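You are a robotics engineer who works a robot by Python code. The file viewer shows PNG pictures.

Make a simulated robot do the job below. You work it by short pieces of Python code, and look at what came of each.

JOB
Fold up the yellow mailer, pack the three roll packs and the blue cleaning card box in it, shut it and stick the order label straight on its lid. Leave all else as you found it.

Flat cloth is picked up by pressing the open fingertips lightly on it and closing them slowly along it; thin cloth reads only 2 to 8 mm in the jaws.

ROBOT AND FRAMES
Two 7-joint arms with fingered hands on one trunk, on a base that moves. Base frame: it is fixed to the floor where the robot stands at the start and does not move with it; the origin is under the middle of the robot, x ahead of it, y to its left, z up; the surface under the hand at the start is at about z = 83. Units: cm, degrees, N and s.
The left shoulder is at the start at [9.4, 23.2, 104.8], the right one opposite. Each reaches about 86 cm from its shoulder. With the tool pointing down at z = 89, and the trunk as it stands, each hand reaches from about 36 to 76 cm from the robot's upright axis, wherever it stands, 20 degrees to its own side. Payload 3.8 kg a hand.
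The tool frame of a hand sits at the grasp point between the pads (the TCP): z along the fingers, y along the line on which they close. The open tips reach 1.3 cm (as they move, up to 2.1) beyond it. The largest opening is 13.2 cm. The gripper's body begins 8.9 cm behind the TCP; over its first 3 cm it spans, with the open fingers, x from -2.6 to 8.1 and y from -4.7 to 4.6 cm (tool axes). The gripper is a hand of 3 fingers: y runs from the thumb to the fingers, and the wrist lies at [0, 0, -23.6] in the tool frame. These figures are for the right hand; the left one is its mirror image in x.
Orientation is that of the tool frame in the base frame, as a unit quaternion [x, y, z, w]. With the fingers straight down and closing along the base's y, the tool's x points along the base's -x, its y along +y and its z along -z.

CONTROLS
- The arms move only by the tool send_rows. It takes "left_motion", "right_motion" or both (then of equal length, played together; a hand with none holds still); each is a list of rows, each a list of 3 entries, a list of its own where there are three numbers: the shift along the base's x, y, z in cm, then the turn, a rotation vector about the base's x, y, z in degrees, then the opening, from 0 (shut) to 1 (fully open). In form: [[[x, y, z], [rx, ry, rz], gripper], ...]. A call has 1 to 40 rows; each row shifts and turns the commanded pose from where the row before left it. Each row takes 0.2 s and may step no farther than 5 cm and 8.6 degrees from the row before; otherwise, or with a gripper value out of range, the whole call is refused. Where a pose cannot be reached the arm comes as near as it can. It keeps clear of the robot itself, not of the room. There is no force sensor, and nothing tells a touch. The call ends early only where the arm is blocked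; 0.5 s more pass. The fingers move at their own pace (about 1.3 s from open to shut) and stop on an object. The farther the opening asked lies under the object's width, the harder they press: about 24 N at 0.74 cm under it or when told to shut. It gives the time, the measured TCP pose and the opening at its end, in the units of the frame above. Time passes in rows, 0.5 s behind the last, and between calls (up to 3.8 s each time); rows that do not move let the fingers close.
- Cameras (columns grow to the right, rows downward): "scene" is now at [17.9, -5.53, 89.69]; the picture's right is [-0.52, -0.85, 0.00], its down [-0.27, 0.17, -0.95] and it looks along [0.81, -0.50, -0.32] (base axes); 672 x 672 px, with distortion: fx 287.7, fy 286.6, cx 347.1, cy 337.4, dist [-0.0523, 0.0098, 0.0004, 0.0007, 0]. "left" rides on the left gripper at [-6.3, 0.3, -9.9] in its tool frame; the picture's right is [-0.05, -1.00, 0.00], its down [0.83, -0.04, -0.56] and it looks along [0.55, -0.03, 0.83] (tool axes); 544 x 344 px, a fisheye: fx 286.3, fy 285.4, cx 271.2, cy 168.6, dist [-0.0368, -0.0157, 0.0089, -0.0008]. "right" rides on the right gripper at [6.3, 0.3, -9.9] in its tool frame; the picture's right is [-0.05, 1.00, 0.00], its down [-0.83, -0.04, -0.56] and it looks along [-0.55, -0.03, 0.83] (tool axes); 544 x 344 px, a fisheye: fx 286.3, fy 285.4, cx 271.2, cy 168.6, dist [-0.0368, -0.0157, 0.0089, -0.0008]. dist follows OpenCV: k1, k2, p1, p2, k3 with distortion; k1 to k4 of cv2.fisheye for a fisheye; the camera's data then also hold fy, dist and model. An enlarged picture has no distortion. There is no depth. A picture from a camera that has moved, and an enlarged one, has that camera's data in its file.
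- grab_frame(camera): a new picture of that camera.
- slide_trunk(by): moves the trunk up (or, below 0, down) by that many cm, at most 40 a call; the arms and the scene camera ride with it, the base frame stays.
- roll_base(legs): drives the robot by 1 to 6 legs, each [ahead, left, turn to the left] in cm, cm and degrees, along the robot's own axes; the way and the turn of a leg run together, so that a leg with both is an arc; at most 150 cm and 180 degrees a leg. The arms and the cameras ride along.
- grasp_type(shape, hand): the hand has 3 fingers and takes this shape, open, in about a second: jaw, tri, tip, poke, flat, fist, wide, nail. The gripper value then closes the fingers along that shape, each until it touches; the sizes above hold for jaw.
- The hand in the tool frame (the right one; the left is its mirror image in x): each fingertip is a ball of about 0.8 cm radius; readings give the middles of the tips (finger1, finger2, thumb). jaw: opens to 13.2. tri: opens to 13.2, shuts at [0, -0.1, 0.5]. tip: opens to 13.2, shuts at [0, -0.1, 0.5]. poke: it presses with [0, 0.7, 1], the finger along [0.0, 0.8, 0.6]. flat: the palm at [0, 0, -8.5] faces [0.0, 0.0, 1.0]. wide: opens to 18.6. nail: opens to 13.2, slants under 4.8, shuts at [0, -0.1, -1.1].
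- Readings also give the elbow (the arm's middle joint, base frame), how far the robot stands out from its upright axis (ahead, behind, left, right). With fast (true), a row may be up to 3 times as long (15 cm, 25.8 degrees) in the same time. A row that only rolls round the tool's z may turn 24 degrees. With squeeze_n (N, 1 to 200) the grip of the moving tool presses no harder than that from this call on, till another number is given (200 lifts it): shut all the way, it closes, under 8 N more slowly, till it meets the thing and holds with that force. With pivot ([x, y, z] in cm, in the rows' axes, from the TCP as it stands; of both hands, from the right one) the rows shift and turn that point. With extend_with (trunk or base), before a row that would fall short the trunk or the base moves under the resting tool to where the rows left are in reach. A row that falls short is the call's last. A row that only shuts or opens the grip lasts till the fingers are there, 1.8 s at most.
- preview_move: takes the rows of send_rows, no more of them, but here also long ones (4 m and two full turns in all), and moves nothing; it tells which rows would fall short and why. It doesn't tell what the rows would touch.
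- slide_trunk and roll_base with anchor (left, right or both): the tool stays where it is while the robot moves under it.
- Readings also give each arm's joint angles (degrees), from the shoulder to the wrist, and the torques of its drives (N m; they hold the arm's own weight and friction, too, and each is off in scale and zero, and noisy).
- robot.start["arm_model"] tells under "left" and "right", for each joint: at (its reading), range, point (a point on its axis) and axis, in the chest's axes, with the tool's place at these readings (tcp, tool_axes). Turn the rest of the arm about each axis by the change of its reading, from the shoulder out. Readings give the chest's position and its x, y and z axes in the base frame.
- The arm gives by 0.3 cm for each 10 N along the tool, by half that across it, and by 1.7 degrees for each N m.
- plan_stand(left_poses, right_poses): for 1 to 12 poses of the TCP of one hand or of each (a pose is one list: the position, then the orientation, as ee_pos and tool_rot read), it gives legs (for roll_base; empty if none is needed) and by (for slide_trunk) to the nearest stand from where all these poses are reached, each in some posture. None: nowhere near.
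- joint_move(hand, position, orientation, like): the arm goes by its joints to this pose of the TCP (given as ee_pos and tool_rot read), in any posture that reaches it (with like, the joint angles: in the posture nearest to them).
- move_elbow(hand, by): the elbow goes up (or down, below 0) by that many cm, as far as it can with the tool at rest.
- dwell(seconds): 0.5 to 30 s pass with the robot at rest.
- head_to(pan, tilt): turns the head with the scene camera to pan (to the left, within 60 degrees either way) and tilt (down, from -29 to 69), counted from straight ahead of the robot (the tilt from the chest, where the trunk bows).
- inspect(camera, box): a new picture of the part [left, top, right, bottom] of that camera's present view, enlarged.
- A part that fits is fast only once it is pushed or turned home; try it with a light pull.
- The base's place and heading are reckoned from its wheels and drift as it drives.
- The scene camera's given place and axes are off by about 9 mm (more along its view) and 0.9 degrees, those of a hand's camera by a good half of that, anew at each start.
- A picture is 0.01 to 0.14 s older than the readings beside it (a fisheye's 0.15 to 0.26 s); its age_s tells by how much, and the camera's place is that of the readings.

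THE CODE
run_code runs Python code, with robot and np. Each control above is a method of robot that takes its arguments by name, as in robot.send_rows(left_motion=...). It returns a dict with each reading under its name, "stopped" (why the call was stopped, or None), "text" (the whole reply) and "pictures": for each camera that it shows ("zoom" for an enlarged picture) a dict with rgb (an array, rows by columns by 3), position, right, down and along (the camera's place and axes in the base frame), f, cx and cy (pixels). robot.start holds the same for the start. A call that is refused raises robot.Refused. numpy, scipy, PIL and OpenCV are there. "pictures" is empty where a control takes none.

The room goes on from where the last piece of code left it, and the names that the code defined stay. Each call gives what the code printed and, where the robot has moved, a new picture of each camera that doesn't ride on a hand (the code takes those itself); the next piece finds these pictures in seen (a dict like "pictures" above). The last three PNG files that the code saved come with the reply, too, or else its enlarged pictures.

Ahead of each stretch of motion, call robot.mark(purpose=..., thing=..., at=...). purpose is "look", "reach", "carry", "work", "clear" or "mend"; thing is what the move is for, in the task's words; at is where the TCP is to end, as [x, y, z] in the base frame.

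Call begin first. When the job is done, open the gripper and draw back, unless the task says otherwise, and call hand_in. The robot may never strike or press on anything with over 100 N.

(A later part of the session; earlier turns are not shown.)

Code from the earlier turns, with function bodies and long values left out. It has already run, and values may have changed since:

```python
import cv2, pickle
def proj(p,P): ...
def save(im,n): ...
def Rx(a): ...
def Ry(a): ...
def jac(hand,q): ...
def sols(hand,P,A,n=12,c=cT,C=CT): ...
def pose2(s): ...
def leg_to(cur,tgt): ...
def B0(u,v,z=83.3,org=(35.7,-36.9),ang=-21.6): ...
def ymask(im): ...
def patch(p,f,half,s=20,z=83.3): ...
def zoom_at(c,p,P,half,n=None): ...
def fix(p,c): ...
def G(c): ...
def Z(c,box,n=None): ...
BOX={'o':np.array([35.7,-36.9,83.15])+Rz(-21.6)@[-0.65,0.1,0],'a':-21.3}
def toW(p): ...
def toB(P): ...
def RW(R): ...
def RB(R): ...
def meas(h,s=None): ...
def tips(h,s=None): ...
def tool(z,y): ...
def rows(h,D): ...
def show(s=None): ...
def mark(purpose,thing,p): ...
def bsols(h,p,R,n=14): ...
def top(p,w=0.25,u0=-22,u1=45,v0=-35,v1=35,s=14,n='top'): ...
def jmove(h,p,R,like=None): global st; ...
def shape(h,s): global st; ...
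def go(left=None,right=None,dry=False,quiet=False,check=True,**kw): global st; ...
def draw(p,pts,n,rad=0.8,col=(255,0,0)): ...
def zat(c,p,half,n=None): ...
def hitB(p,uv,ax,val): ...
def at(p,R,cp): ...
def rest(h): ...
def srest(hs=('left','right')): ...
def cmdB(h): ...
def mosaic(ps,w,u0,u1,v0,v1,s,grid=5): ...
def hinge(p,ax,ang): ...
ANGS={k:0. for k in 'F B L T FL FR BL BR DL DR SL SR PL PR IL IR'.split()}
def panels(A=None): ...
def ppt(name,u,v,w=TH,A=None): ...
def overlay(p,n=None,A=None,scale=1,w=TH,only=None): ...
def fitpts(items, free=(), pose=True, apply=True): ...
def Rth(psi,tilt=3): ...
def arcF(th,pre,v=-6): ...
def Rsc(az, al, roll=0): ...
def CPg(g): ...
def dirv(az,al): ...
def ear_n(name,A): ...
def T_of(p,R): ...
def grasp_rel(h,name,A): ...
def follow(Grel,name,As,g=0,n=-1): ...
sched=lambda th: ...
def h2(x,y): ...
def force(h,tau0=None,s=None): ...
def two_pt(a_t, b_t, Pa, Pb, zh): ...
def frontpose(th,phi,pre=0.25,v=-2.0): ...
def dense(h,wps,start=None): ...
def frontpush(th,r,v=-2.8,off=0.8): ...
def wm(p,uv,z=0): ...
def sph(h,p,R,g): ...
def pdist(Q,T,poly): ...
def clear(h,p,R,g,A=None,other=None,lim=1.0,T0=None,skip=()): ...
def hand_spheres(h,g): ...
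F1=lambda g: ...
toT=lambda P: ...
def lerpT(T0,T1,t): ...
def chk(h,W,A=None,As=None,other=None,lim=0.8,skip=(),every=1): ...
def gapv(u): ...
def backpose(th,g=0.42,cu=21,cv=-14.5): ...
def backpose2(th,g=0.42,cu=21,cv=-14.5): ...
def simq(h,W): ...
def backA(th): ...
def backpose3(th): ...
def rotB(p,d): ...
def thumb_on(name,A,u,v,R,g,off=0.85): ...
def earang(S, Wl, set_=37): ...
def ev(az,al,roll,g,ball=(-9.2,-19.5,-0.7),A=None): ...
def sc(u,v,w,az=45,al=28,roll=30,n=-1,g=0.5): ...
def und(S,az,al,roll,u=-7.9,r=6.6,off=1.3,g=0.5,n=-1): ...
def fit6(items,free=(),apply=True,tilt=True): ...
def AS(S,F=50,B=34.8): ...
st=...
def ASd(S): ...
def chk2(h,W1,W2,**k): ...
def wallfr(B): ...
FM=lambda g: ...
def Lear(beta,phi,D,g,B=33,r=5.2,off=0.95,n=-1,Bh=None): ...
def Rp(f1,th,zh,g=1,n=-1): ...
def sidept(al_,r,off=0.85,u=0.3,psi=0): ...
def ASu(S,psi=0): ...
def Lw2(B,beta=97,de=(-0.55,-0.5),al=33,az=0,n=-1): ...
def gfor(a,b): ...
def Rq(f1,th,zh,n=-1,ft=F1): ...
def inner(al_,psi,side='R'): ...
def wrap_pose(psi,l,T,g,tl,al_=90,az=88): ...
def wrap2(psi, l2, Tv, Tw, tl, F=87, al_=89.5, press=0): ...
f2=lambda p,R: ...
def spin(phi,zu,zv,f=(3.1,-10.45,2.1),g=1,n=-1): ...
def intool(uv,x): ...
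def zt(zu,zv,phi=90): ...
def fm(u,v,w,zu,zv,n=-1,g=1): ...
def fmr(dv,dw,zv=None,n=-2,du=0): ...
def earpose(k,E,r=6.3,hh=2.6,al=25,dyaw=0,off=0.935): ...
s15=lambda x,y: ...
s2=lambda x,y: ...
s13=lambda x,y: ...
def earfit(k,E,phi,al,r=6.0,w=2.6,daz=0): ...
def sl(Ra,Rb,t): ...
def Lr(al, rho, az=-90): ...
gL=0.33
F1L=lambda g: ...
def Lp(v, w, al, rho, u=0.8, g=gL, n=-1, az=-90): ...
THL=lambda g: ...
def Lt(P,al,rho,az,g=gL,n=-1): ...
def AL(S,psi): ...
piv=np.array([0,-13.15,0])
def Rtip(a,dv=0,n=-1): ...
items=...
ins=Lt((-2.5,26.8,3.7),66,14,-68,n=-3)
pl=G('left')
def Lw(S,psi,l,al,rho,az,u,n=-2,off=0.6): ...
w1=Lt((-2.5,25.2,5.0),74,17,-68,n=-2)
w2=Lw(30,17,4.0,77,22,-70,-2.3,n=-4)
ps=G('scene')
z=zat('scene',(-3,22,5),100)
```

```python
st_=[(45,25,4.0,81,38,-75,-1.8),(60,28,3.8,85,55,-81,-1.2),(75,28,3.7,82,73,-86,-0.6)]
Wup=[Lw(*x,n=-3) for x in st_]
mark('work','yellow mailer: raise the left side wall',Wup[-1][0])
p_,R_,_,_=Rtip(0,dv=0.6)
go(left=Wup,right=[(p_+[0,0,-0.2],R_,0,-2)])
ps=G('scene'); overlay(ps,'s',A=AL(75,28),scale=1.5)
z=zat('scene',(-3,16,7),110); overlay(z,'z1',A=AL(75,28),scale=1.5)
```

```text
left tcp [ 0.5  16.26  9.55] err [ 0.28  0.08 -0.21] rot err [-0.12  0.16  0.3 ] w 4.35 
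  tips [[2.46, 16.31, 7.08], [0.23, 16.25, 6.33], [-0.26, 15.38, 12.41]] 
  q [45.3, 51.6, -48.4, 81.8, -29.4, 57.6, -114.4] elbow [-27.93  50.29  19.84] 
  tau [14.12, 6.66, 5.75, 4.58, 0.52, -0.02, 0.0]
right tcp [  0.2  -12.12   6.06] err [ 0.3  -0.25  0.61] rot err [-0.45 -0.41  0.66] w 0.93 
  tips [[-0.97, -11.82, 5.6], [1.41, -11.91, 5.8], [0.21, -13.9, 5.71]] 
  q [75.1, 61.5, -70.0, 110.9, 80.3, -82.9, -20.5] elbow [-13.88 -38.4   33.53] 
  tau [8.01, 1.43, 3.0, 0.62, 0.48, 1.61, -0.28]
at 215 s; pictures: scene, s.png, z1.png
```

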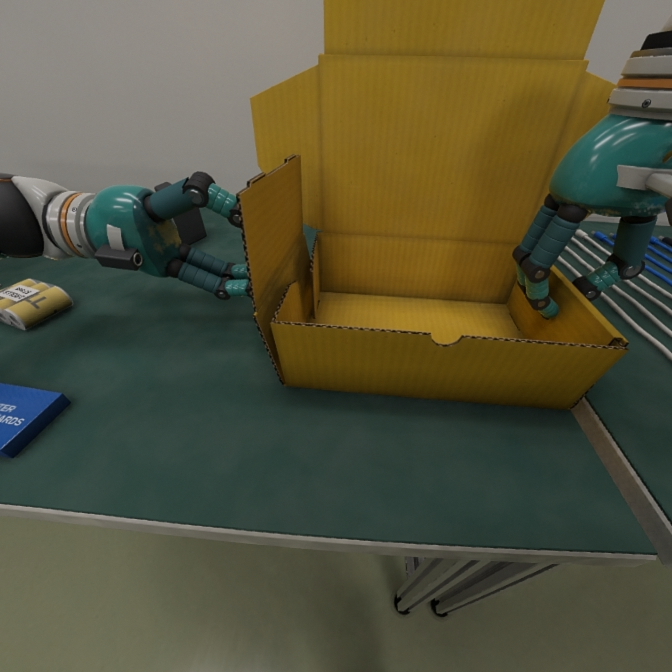

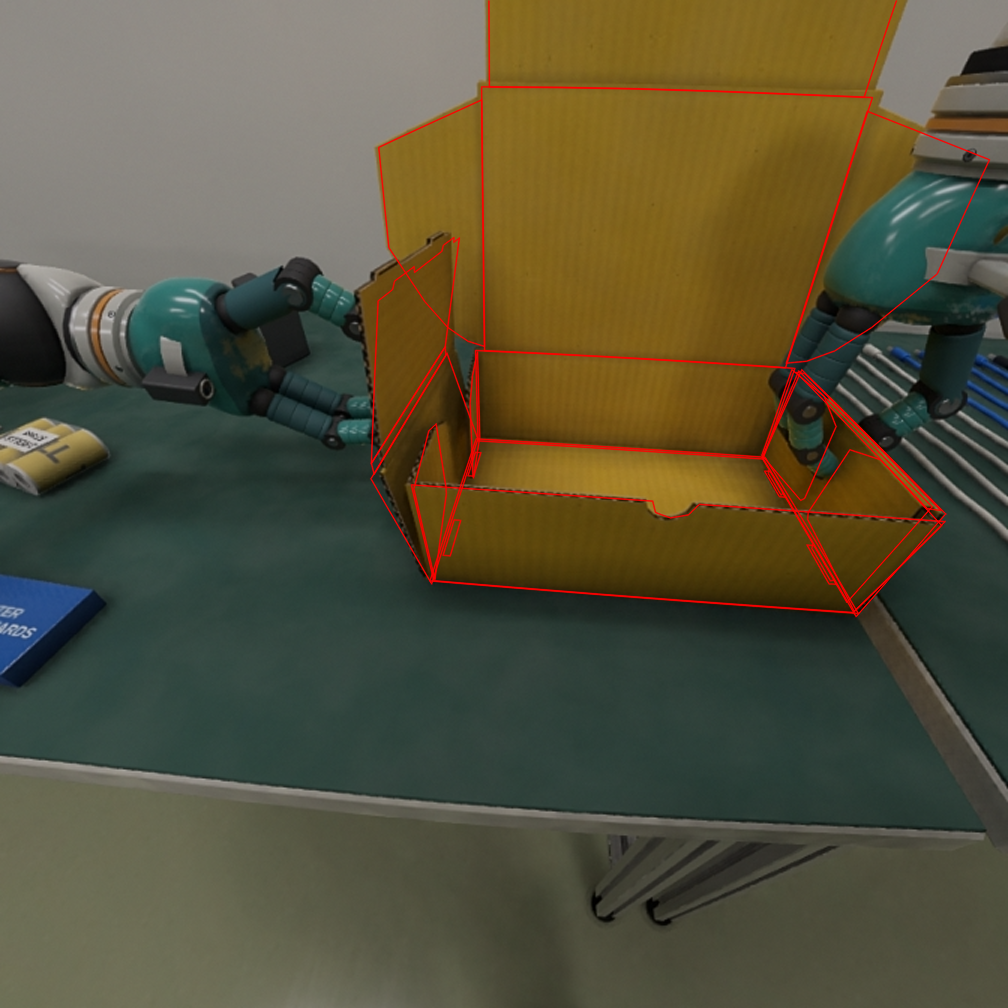

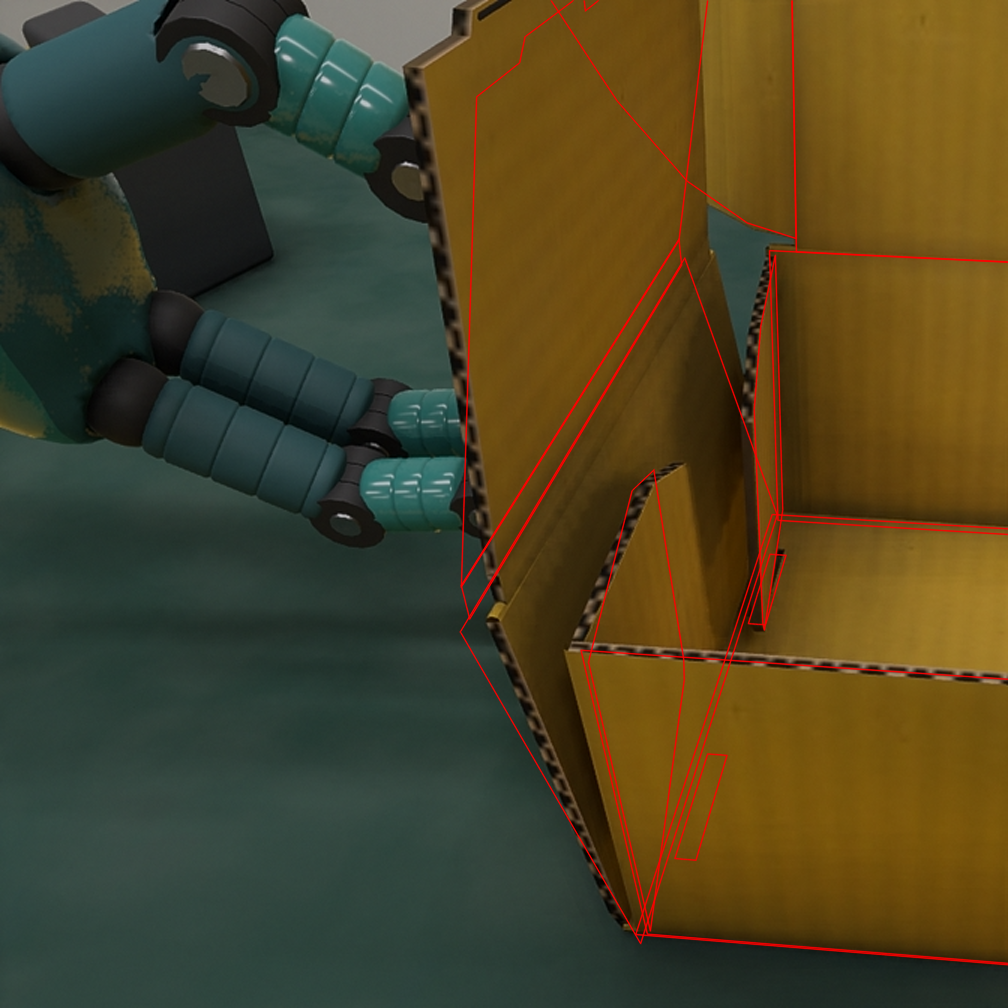

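```python
BOX['o']=toW((0,0.13,0))
ft=np.array(st['left_fingertips']); print(ft); FMl=(ft[0]+ft[1])/2
def Lf(v,w,al,g=gL,n=-1,zu=0,u=0,cp=None):
    R=Ry(-zu)@Lr(al if abs(al)>0.01 else 0.01,90); return (at((u,v,w),R,FMl if cp is None else cp),R,g,n)
Ww=[Lf(14.05,6.7,72,n=-3),Lf(14.05,6.8,50,n=-3),Lf(14.05,6.9,28,n=-3,zu=3)]
for w in Ww: print(w[0].round(1),'thumb',(w[0]+w[1]@ft[2]).round(1),clear('left',*w[:3],AL(89,60),lim=1.2,skip=('IL','PL')))
mark('work','yellow mailer: wrap the left inner wall over the ears',Ww[-1][0])
go(left=Ww)
ps=G('scene'); overlay(ps,'s',A=AL(89,85),scale=1.5)
z=zat('scene',(-1,11,7),110); overlay(z,'z1',A=AL(89,85),scale=1.5)
pl=G('left'); overlay(pl,'l',A=AL(89,85),scale=2)
```

```text
[[-1.17  2.89  0.44]
 [ 1.18  2.98  0.43]
 [-0.07 -3.06  0.42]]
[ 0.  13.6  9.6] thumb [ 0.1 12.2 12.4] {'FL': ('f2tip', -0.68), 'BL': ('f1tip', 1.11), 'SL': ('f1tip', -0.05)}
[ 0.  12.5  9.3] thumb [ 0.1 10.2 11.4] {'FL': ('f2tip', -0.66), 'BL': ('f1tip', 1.14), 'SL': ('f1tip', -0.02)}
[-0.1 11.7  8.7] thumb [-0.1  8.8  9.7] {'FL': ('f2tip', -0.63), 'BL': ('f1tip', 1.17), 'SL': ('f1tip', 0.0)}
left tcp [ 0.31 11.73  8.66] err [0.4  0.07 0.  ] rot err [-0.23  0.11  0.33] w 4.3 
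  tips [[1.55, 14.08, 6.97], [-0.79, 14.15, 6.81], [0.3, 8.68, 9.7]] 
  q [92.2, 53.8, -90.1, 100.1, -71.7, 47.1, -39.4] elbow [-17.95  45.64  38.49] 
  tau [15.89, 2.68, 5.73, 1.41, -0.05, -0.11, -0.07]
right tcp [  0.2  -12.25   6.05] err [ 0.3  -0.25  0.6 ] rot err [-0.45 -0.41  0.66] w 0.93 
  tips [[-0.97, -11.95, 5.59], [1.41, -12.04, 5.79], [0.21, -14.03, 5.7]] 
  q [75.1, 61.5, -70.0, 110.9, 80.3, -82.9, -20.5] elbow [-13.65 -38.81  32.99] 
  tau [8.27, 1.67, 2.76, 1.08, 0.5, 1.61, -0.24]
at 217 s; pictures: scene, s.png, z1.png, l.png
```

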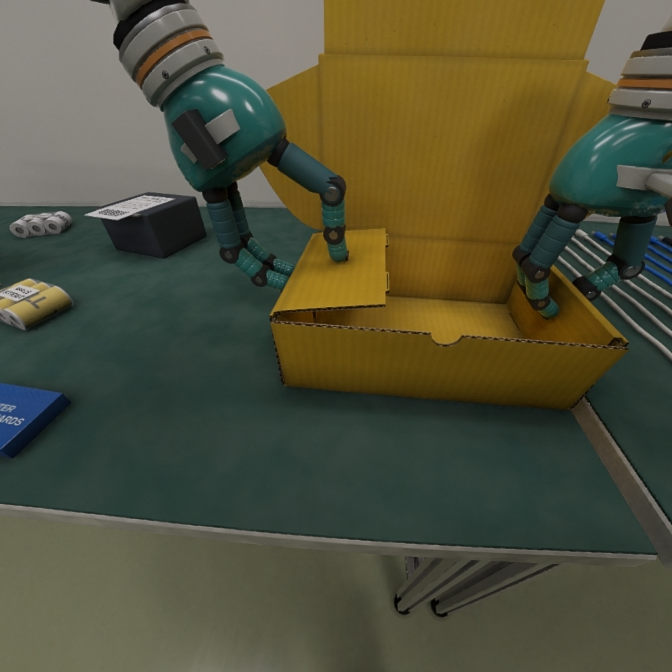

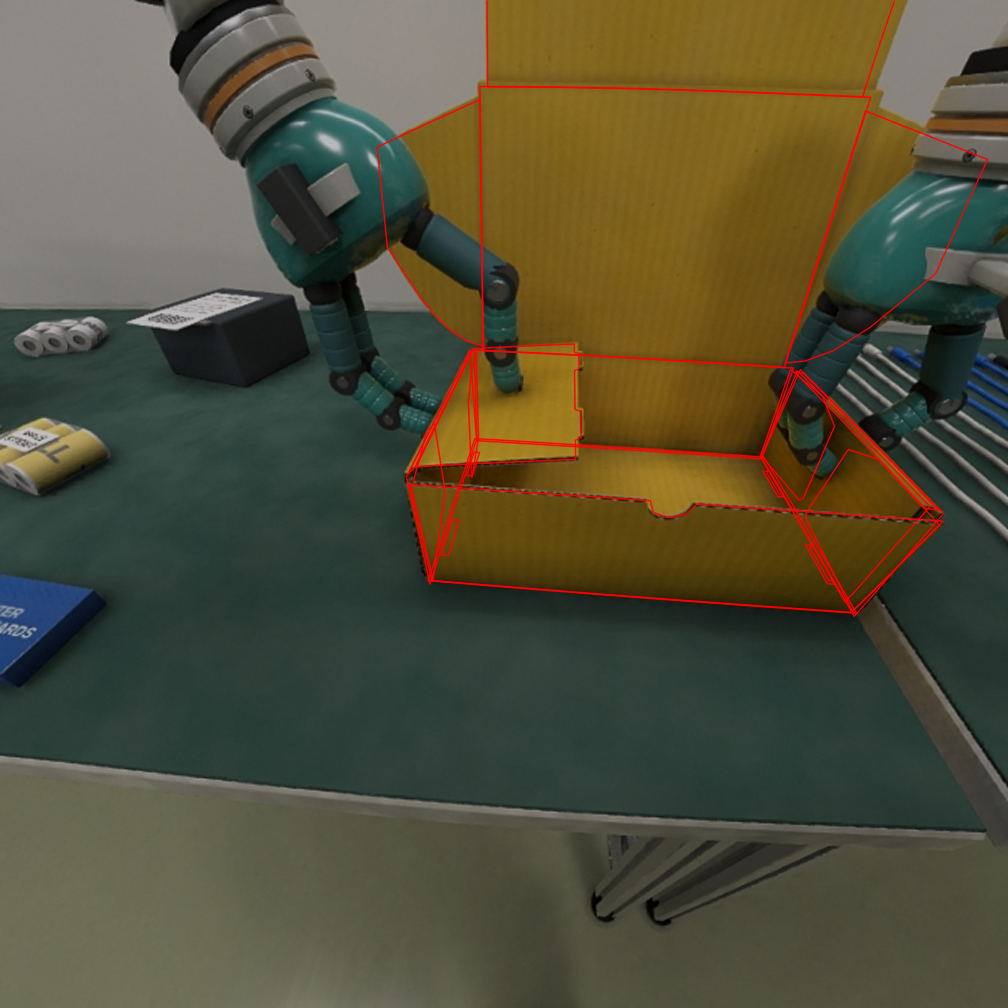

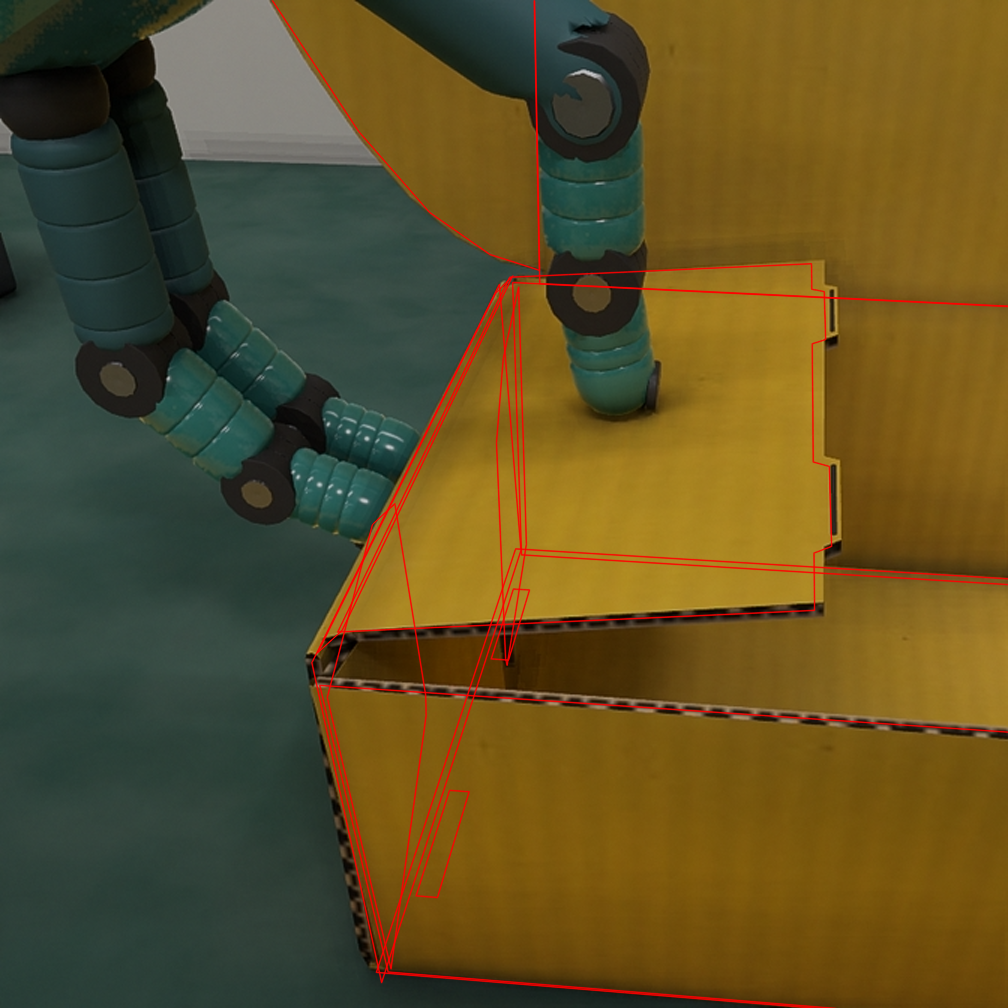

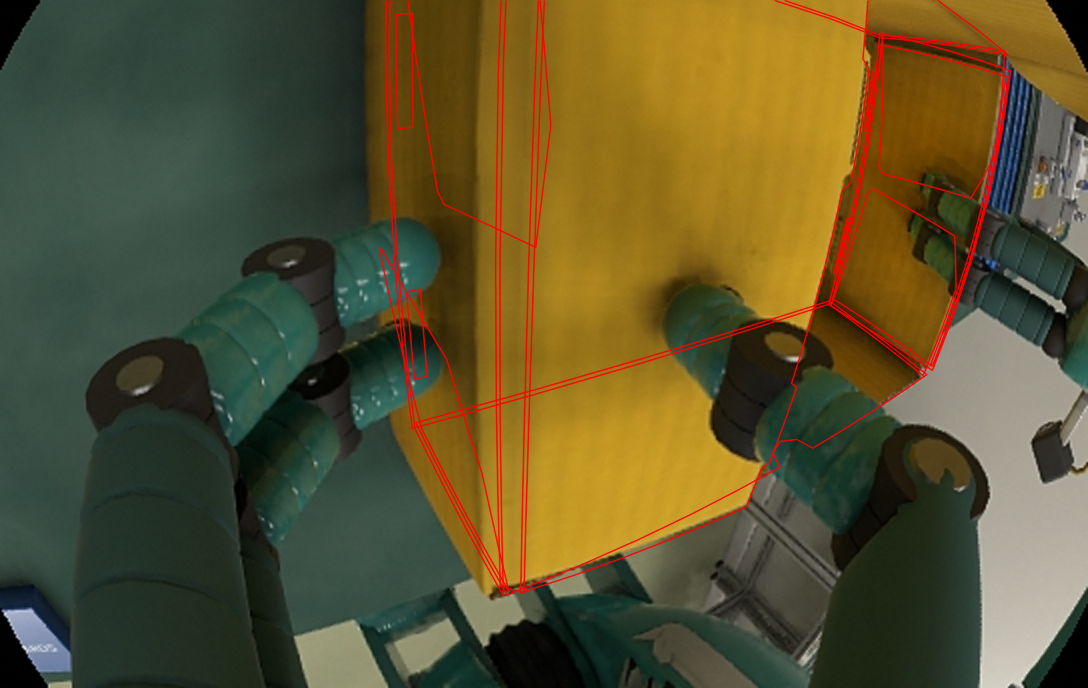

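```python
Ww=[Lf(14.05,6.8,5,n=-3,zu=4),Lf(14.0,5.6,-6,n=-2,zu=4),Lf(14.0,4.3,-10,n=-2,zu=4)]
for w in Ww: print(w[0].round(1),'thumb',(w[0]+w[1]@ft[2]).round(1),clear('left',*w[:3],AL(89.5,150),lim=1.2,skip=('PL','FL'),other=(*cmdB('right'),0.07)))
pr_,Rr_=cmdB('right')
mark('work','yellow mailer: wrap the left inner wall down',Ww[-1][0])
go(left=Ww,right=[(pr_+[0,-0.3,0],None,0,-4)])
ps=G('scene'); overlay(ps,'s',A=AL(89.5,150),scale=1.5)
z=zat('scene',(-1,11,5),90); overlay(z,'z1',A=AL(89.5,150),scale=1.5)
pl=G('left'); overlay(pl,'l',A=AL(89.5,150),scale=2)
```

```text
[-0.  11.2  7.5] thumb [0.  8.1 7.3] {'SL': ('f1tip', 0.09)}
[-0.  11.   5.7] thumb [0.1 8.  5. ] {'BL': ('f1tip', 1.15), 'SL': ('f1tip', 0.07), 'IL': ('thtip', 1.0)}
[ 0.  11.   4.2] thumb [0.1 8.1 3.3] {'BL': ('f1tip', 1.13), 'SL': ('f1tip', 0.08), 'IL': ('thtip', 0.09)}
left tcp [ 0.44 10.89  4.23] err [ 0.43 -0.14  0.01] rot err [-0.29 -0.22 -0.04] w 4.35 
  tips [[1.6, 13.81, 4.37], [-0.74, 13.9, 4.22], [0.54, 7.82, 3.25]] 
  q [106.8, 28.0, -105.4, 88.7, -84.2, 68.3, -15.4] elbow [-12.4   30.61  41.39] 
  tau [16.74, 3.79, 4.09, 0.48, -0.29, 0.48, -0.01]
right tcp [  0.2  -12.28   6.06] err [0.31 0.01 0.61] rot err [-0.2  -0.47  0.53] w 0.92 
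  tips [[-0.98, -11.93, 5.56], [1.47, -11.97, 5.91], [0.21, -14.06, 5.7]] 
  q [75.0, 61.8, -69.8, 111.0, 80.4, -82.6, -20.8] elbow [-14.1  -39.02  33.45] 
  tau [7.97, 3.81, 2.96, 0.38, 0.11, 0.83, -0.18]
at 219 s; pictures: scene, s.png, z1.png, l.png
```

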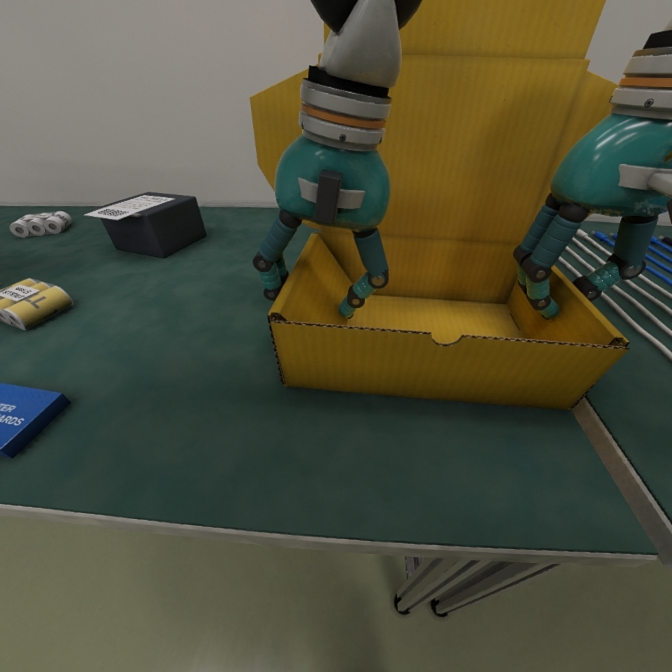

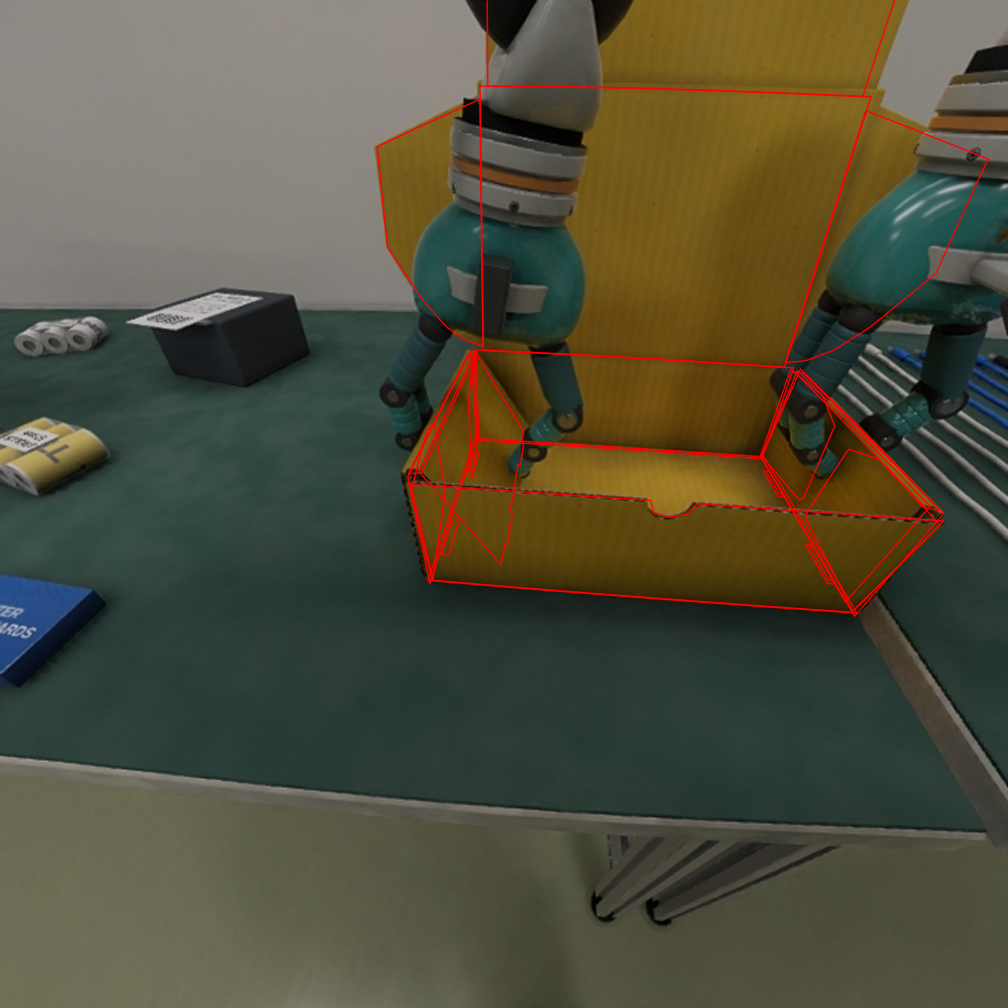

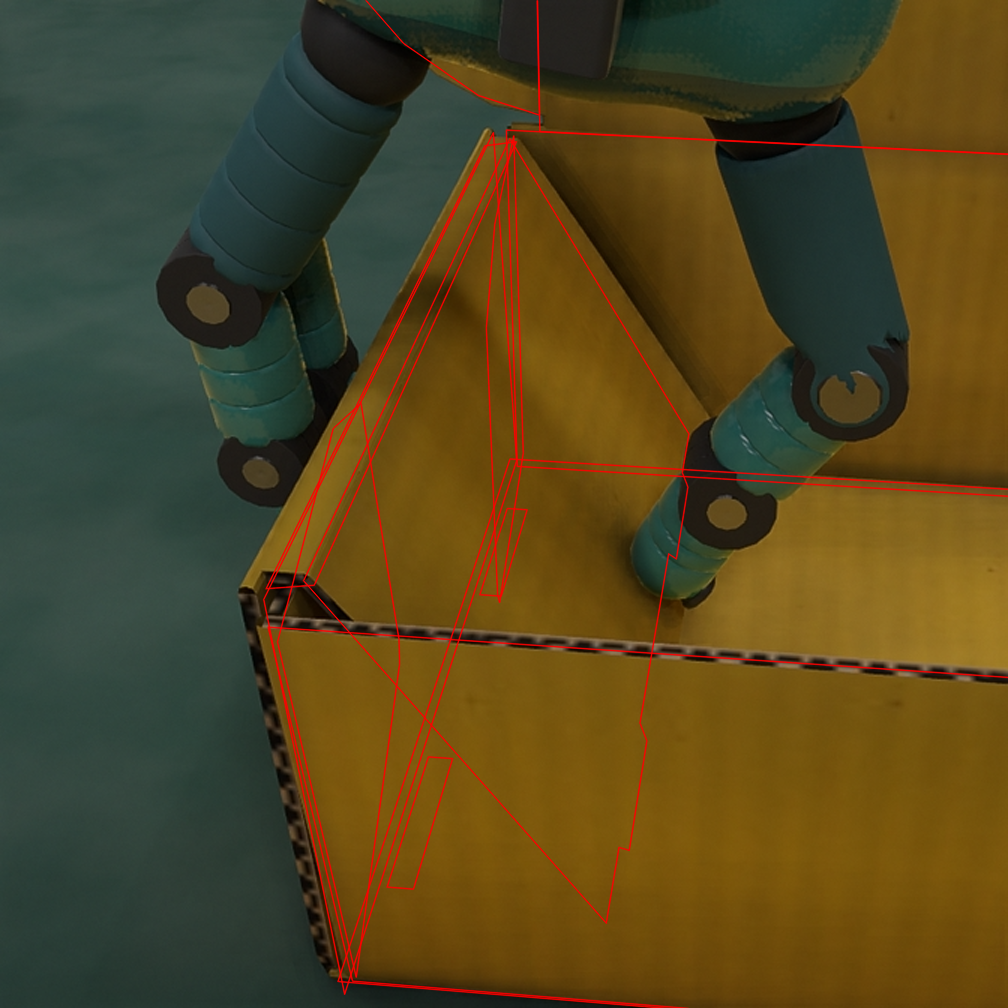

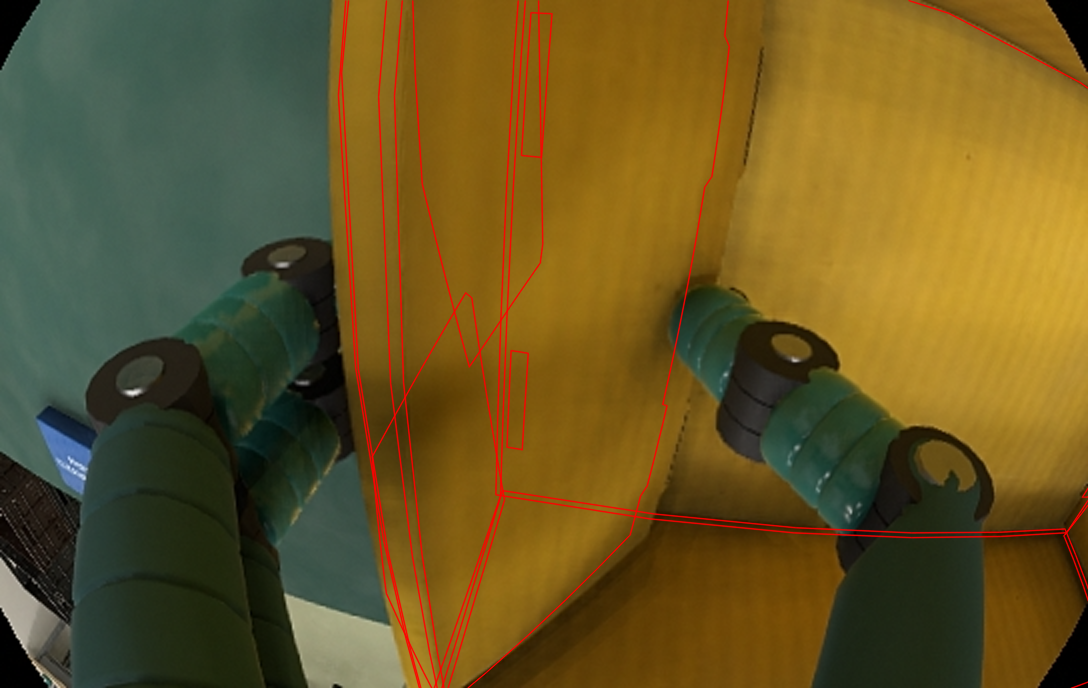

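```python
p_,R_=cmdB('left')
mark('work','yellow mailer: press the left inner wall out against the ears',p_+[0,1.0,-0.4])
go(left=[(p_+[0,-0.25,-0.2],R_,gL,-1),(p_+[0,-0.25,-0.3],R_,0,-1),(p_+[0,-0.1,-0.4],R_,0,-1),(p_+[0,1.0,-0.4],R_,0,-4)])
z=zat('scene',(-1,11,5),90); overlay(z,'z1',A=AL(89.5,166),scale=1.5)
pl=G('left'); overlay(pl,'l',A=AL(89.5,166),scale=2)
```

```text
left tcp [ 0.27 11.9   3.86] err [ 0.26 -0.13  0.04] rot err [-0.29 -0.22 -0.04] w 2.49 
  tips [[1.49, 13.65, 3.91], [-0.84, 13.69, 3.65], [0.29, 10.47, 3.52]] 
  q [106.2, 29.4, -105.8, 89.8, -84.9, 67.7, -15.7] elbow [-12.56  31.24  41.6 ] 
  tau [15.04, 3.94, 3.81, 0.35, -0.19, 0.63, -0.09]
right tcp [  0.2  -12.28   6.06] err [0.31 0.01 0.61] rot err [-0.09 -0.44  0.54] w 0.92 
  tips [[-0.98, -11.93, 5.56], [1.47, -11.97, 5.91], [0.21, -14.06, 5.7]] 
  q [74.9, 61.8, -69.8, 111.0, 80.4, -82.6, -20.8] elbow [-14.1  -39.02  33.45] 
  tau [7.97, 3.35, 2.94, 0.13, 0.07, 0.68, -0.23]
at 221 s; pictures: scene, z1.png, l.png
```

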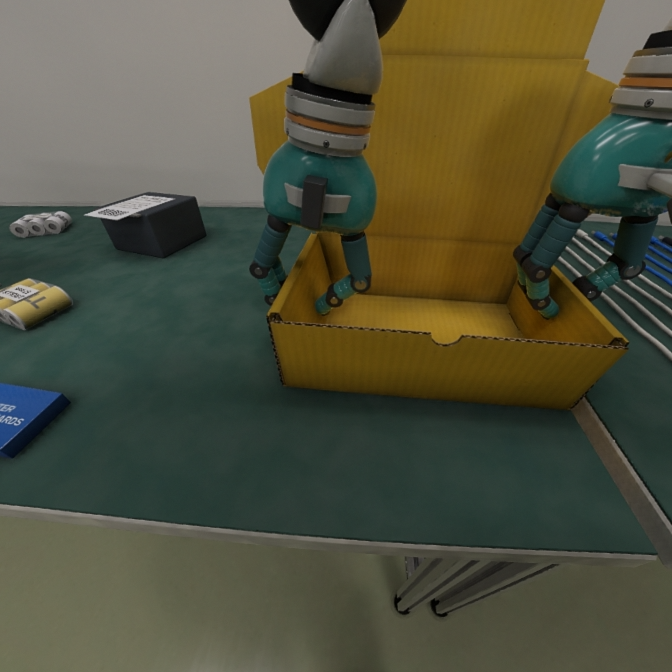

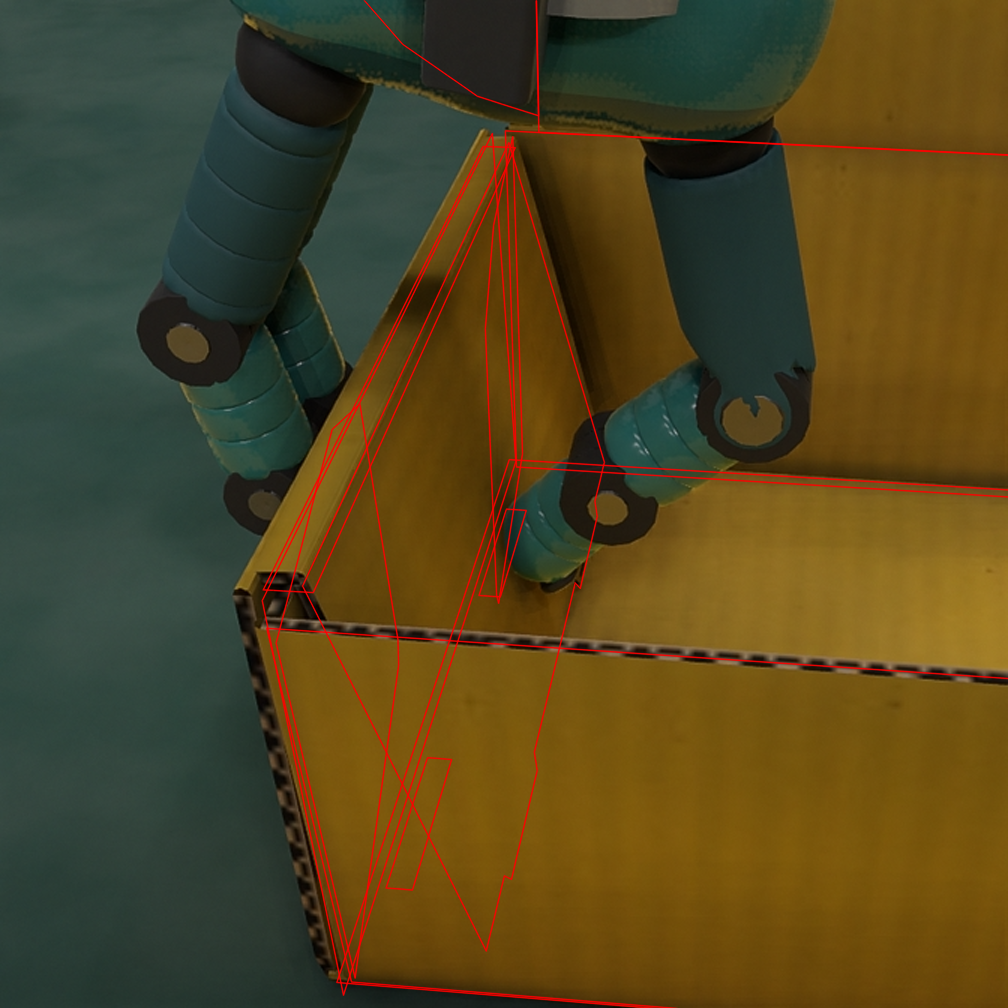

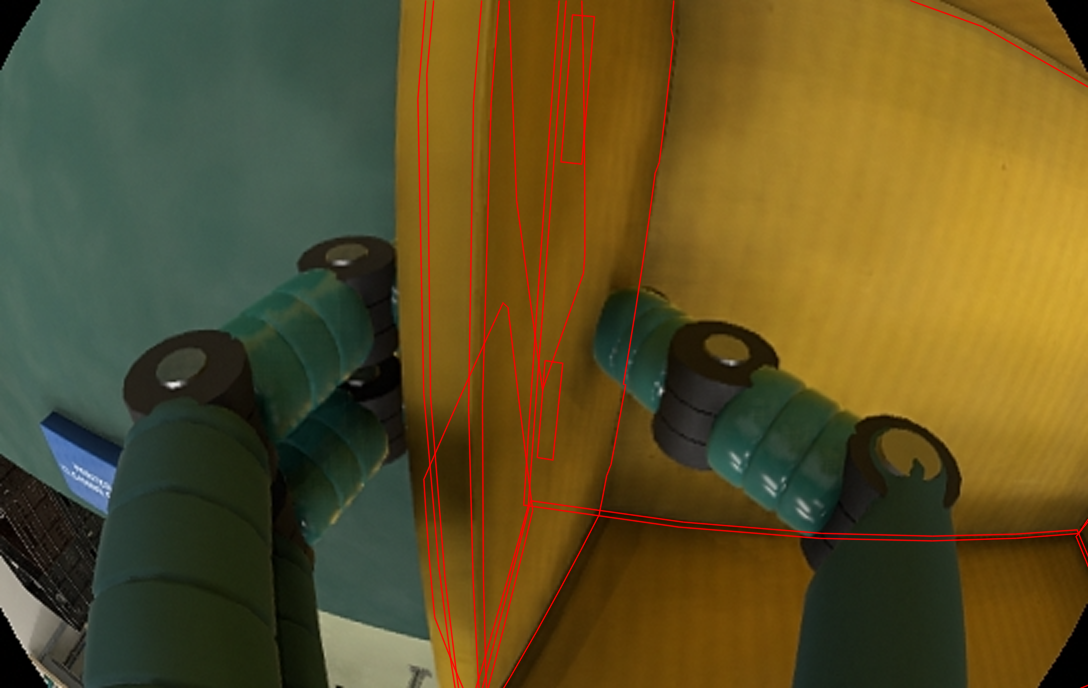

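```python
p0,R0=cmdB('left'); c0=np.array([0,13.3,3.8])
def Lroll(a,dv=0,dw=0,n=-1): return (c0+Rx(-a)@(p0-c0)+[0,dv,dw],Rx(-a)@R0,0,n)
print((Rx(-20)@R0)[:,2].round(2))
W=[Lroll(8,0.1,n=-2),Lroll(22,0.6,n=-5)]
mark('work','yellow mailer: slide the left tabs to their slots',W[-1][0])
go(left=W)
z=zat('scene',(-1,11,5),90); overlay(z,'z1',A=AL(89.5,178),scale=1.5)
pl=G('left'); save(cv2.resize(pl['rgb'],None,fx=2,fy=2,interpolation=cv2.INTER_CUBIC),'l')
```

```text
[ 0.07 -0.17 -0.98]
left tcp [ 0.34 12.68  4.24] err [ 0.33 -0.06 -0.05] rot err [ 0.44 -0.16 -0.07] w 1.32 
  tips [[1.57, 13.56, 3.87], [-0.9, 13.55, 3.66], [0.43, 11.46, 4.21]] 
  q [98.3, 45.1, -99.5, 98.1, -83.8, 52.3, -24.3] elbow [-15.1   40.79  39.67] 
  tau [18.02, 3.86, 7.71, 1.09, -0.04, -0.92, -0.04]
right tcp [  0.15 -12.21   6.16] err [0.25 0.09 0.71] rot err [-0.2  -0.47  0.53] w 0.97 
  tips [[-1.05, -11.91, 5.78], [1.41, -11.96, 5.94], [0.16, -13.99, 5.8]] 
  q [74.9, 61.9, -69.8, 111.1, 80.4, -82.6, -20.8] elbow [-13.61 -39.16  33.65] 
  tau [8.51, 3.62, 3.03, 0.64, 0.18, 0.8, -0.23]
at 223 s; pictures: scene, z1.png, l.png
```

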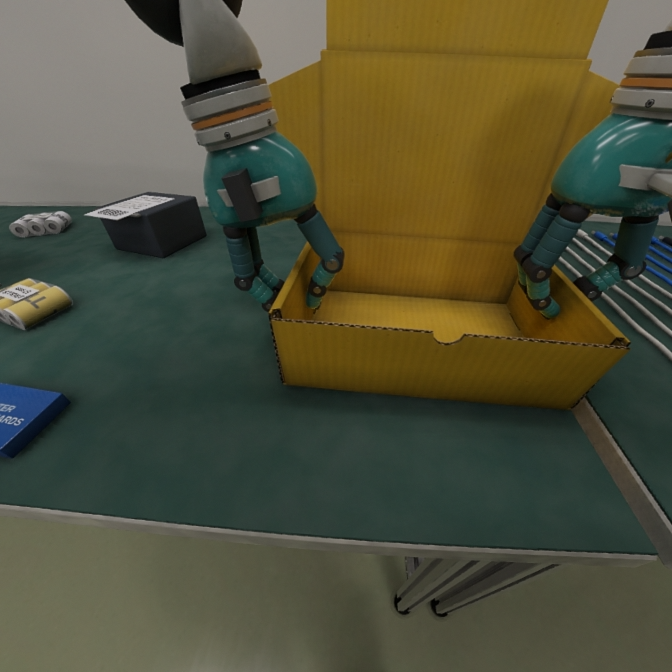

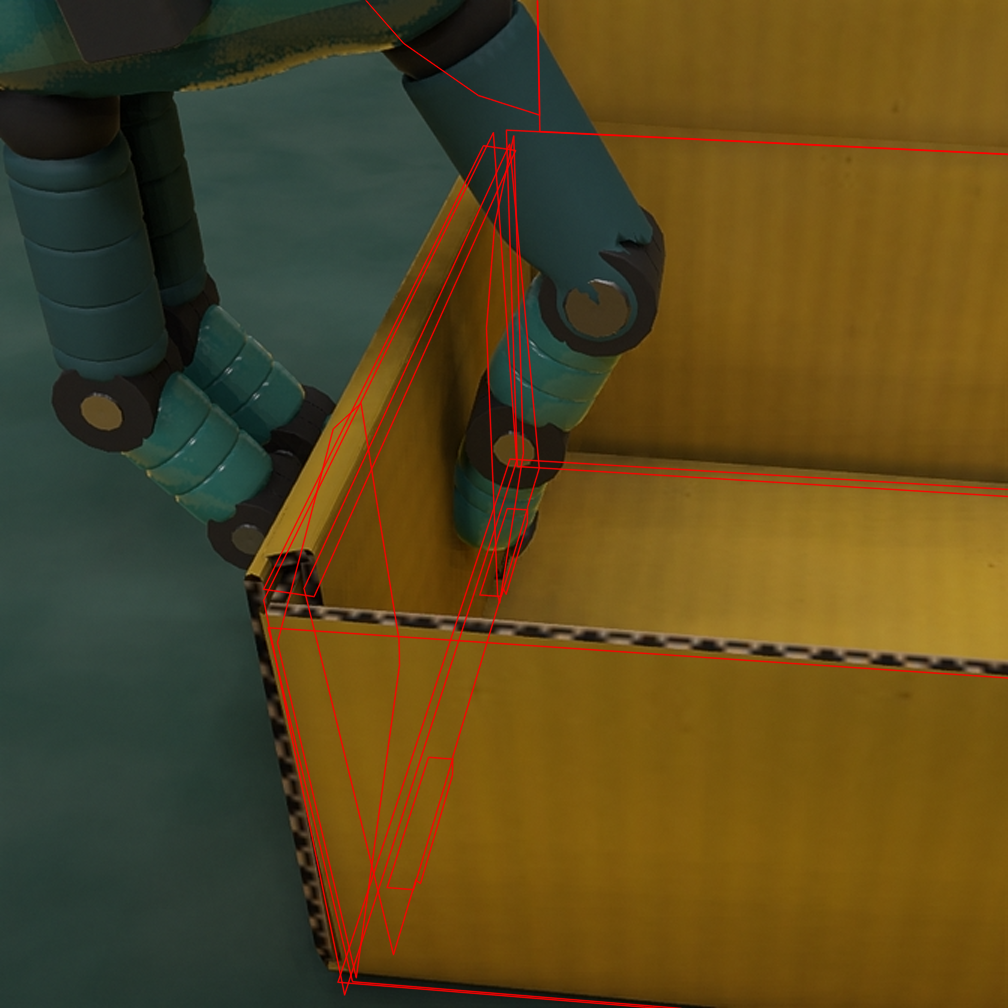

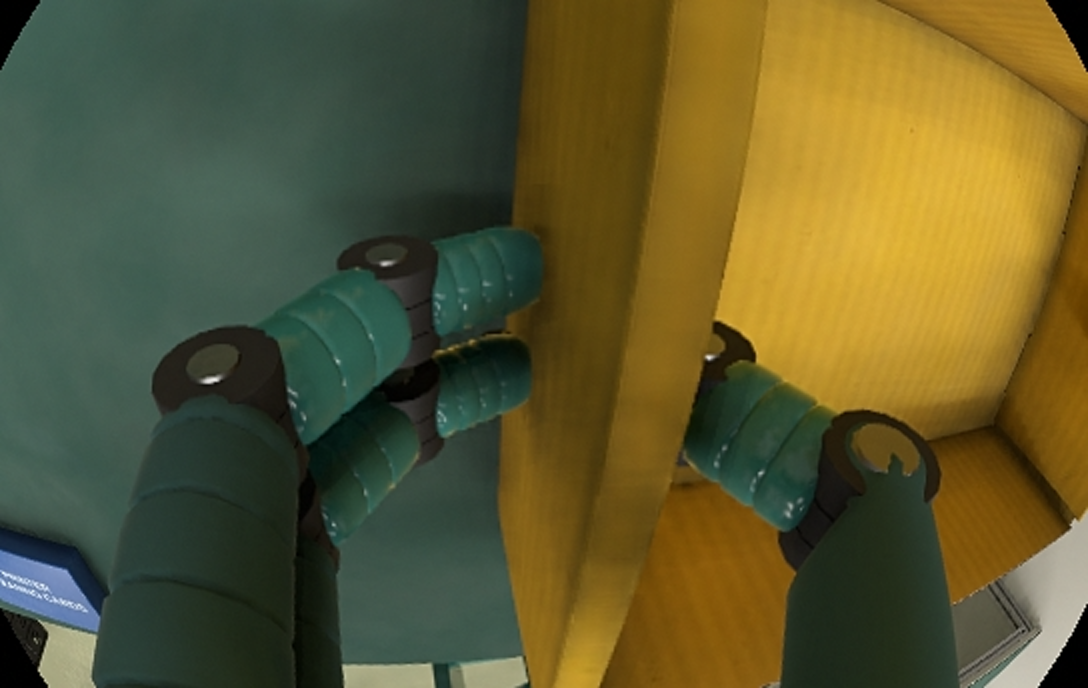

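```python
z=zat('scene',(4.5,12.3,0.5),28,'z1')
pr=G('right'); overlay(pr,'r',A=AL(89.5,180),scale=2)
uv=proj(pr,toW((0,12.3,0.3))); print(uv)
z=zat('right',(0,12.3,1),60,'z2')
```

```text
[542.18 118.13]
at 223 s; pictures: z1.png, r.png, z2.png
```

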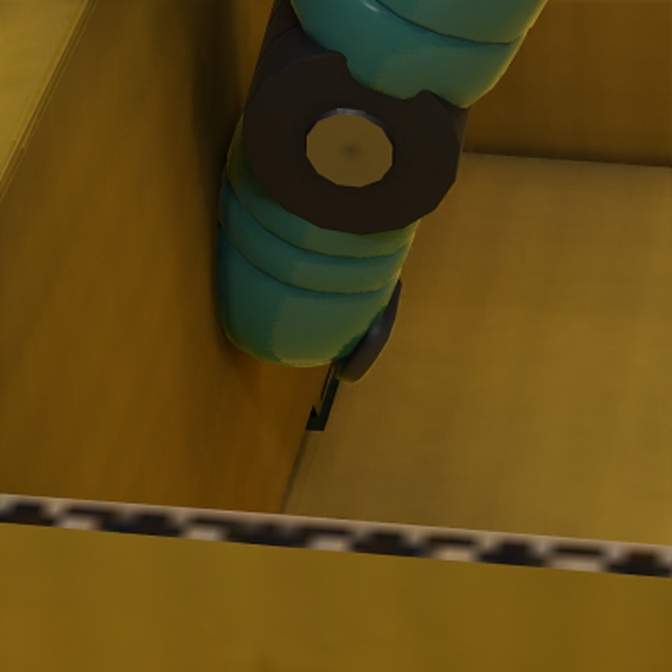

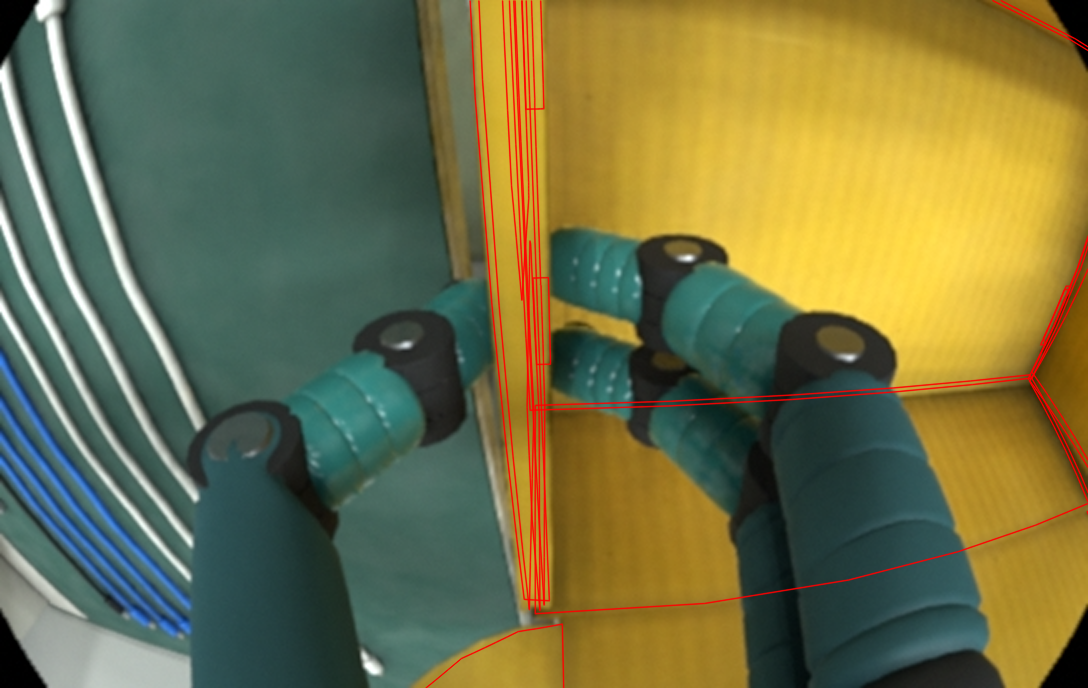

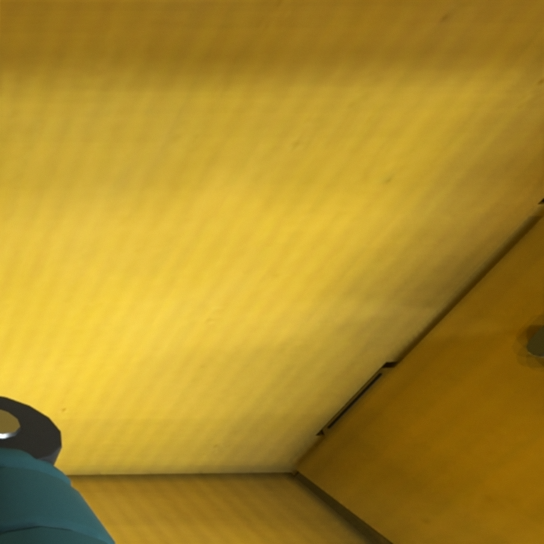

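```python
W=[Lroll(16,0.62,-0.45,n=-2),Lroll(0,0.62,-0.95,n=-4)]
mark('work','yellow mailer: press the left tabs into their slots',W[-1][0])
go(left=W)
z=zat('scene',(-8,12.5,7),40,'z1')
z=zat('right',(4.5,12.3,1),30,'z2')
z=zat('scene',(4.5,12.3,0.5),28,'z3')
```

```text
left tcp [ 0.34 12.47  3.67] err [ 0.33 -0.18  0.8 ] rot err [-0.47 -0.5   0.06] w 1.52 
  tips [[1.55, 13.68, 3.59], [-0.8, 13.67, 3.5], [0.33, 11.57, 3.5]] 
  q [106.1, 29.8, -106.4, 90.0, -85.0, 66.9, -15.9] elbow [-12.84  31.97  41.46] 
  tau [9.08, 0.96, 0.99, 1.01, -0.15, -1.07, -0.05]
right tcp [  0.13 -12.18   6.15] err [0.24 0.11 0.7 ] rot err [-0.06 -0.56  0.54] w 0.97 
  tips [[-1.07, -11.88, 5.77], [1.35, -11.83, 5.91], [0.14, -13.84, 5.86]] 
  q [74.8, 61.7, -69.9, 110.8, 80.3, -82.5, -21.0] elbow [-13.85 -38.97  33.46] 
  tau [7.61, 3.38, 2.2, 0.61, 0.49, 0.16, -0.11]
at 224 s; pictures: scene, z1.png, z2.png, z3.png
```

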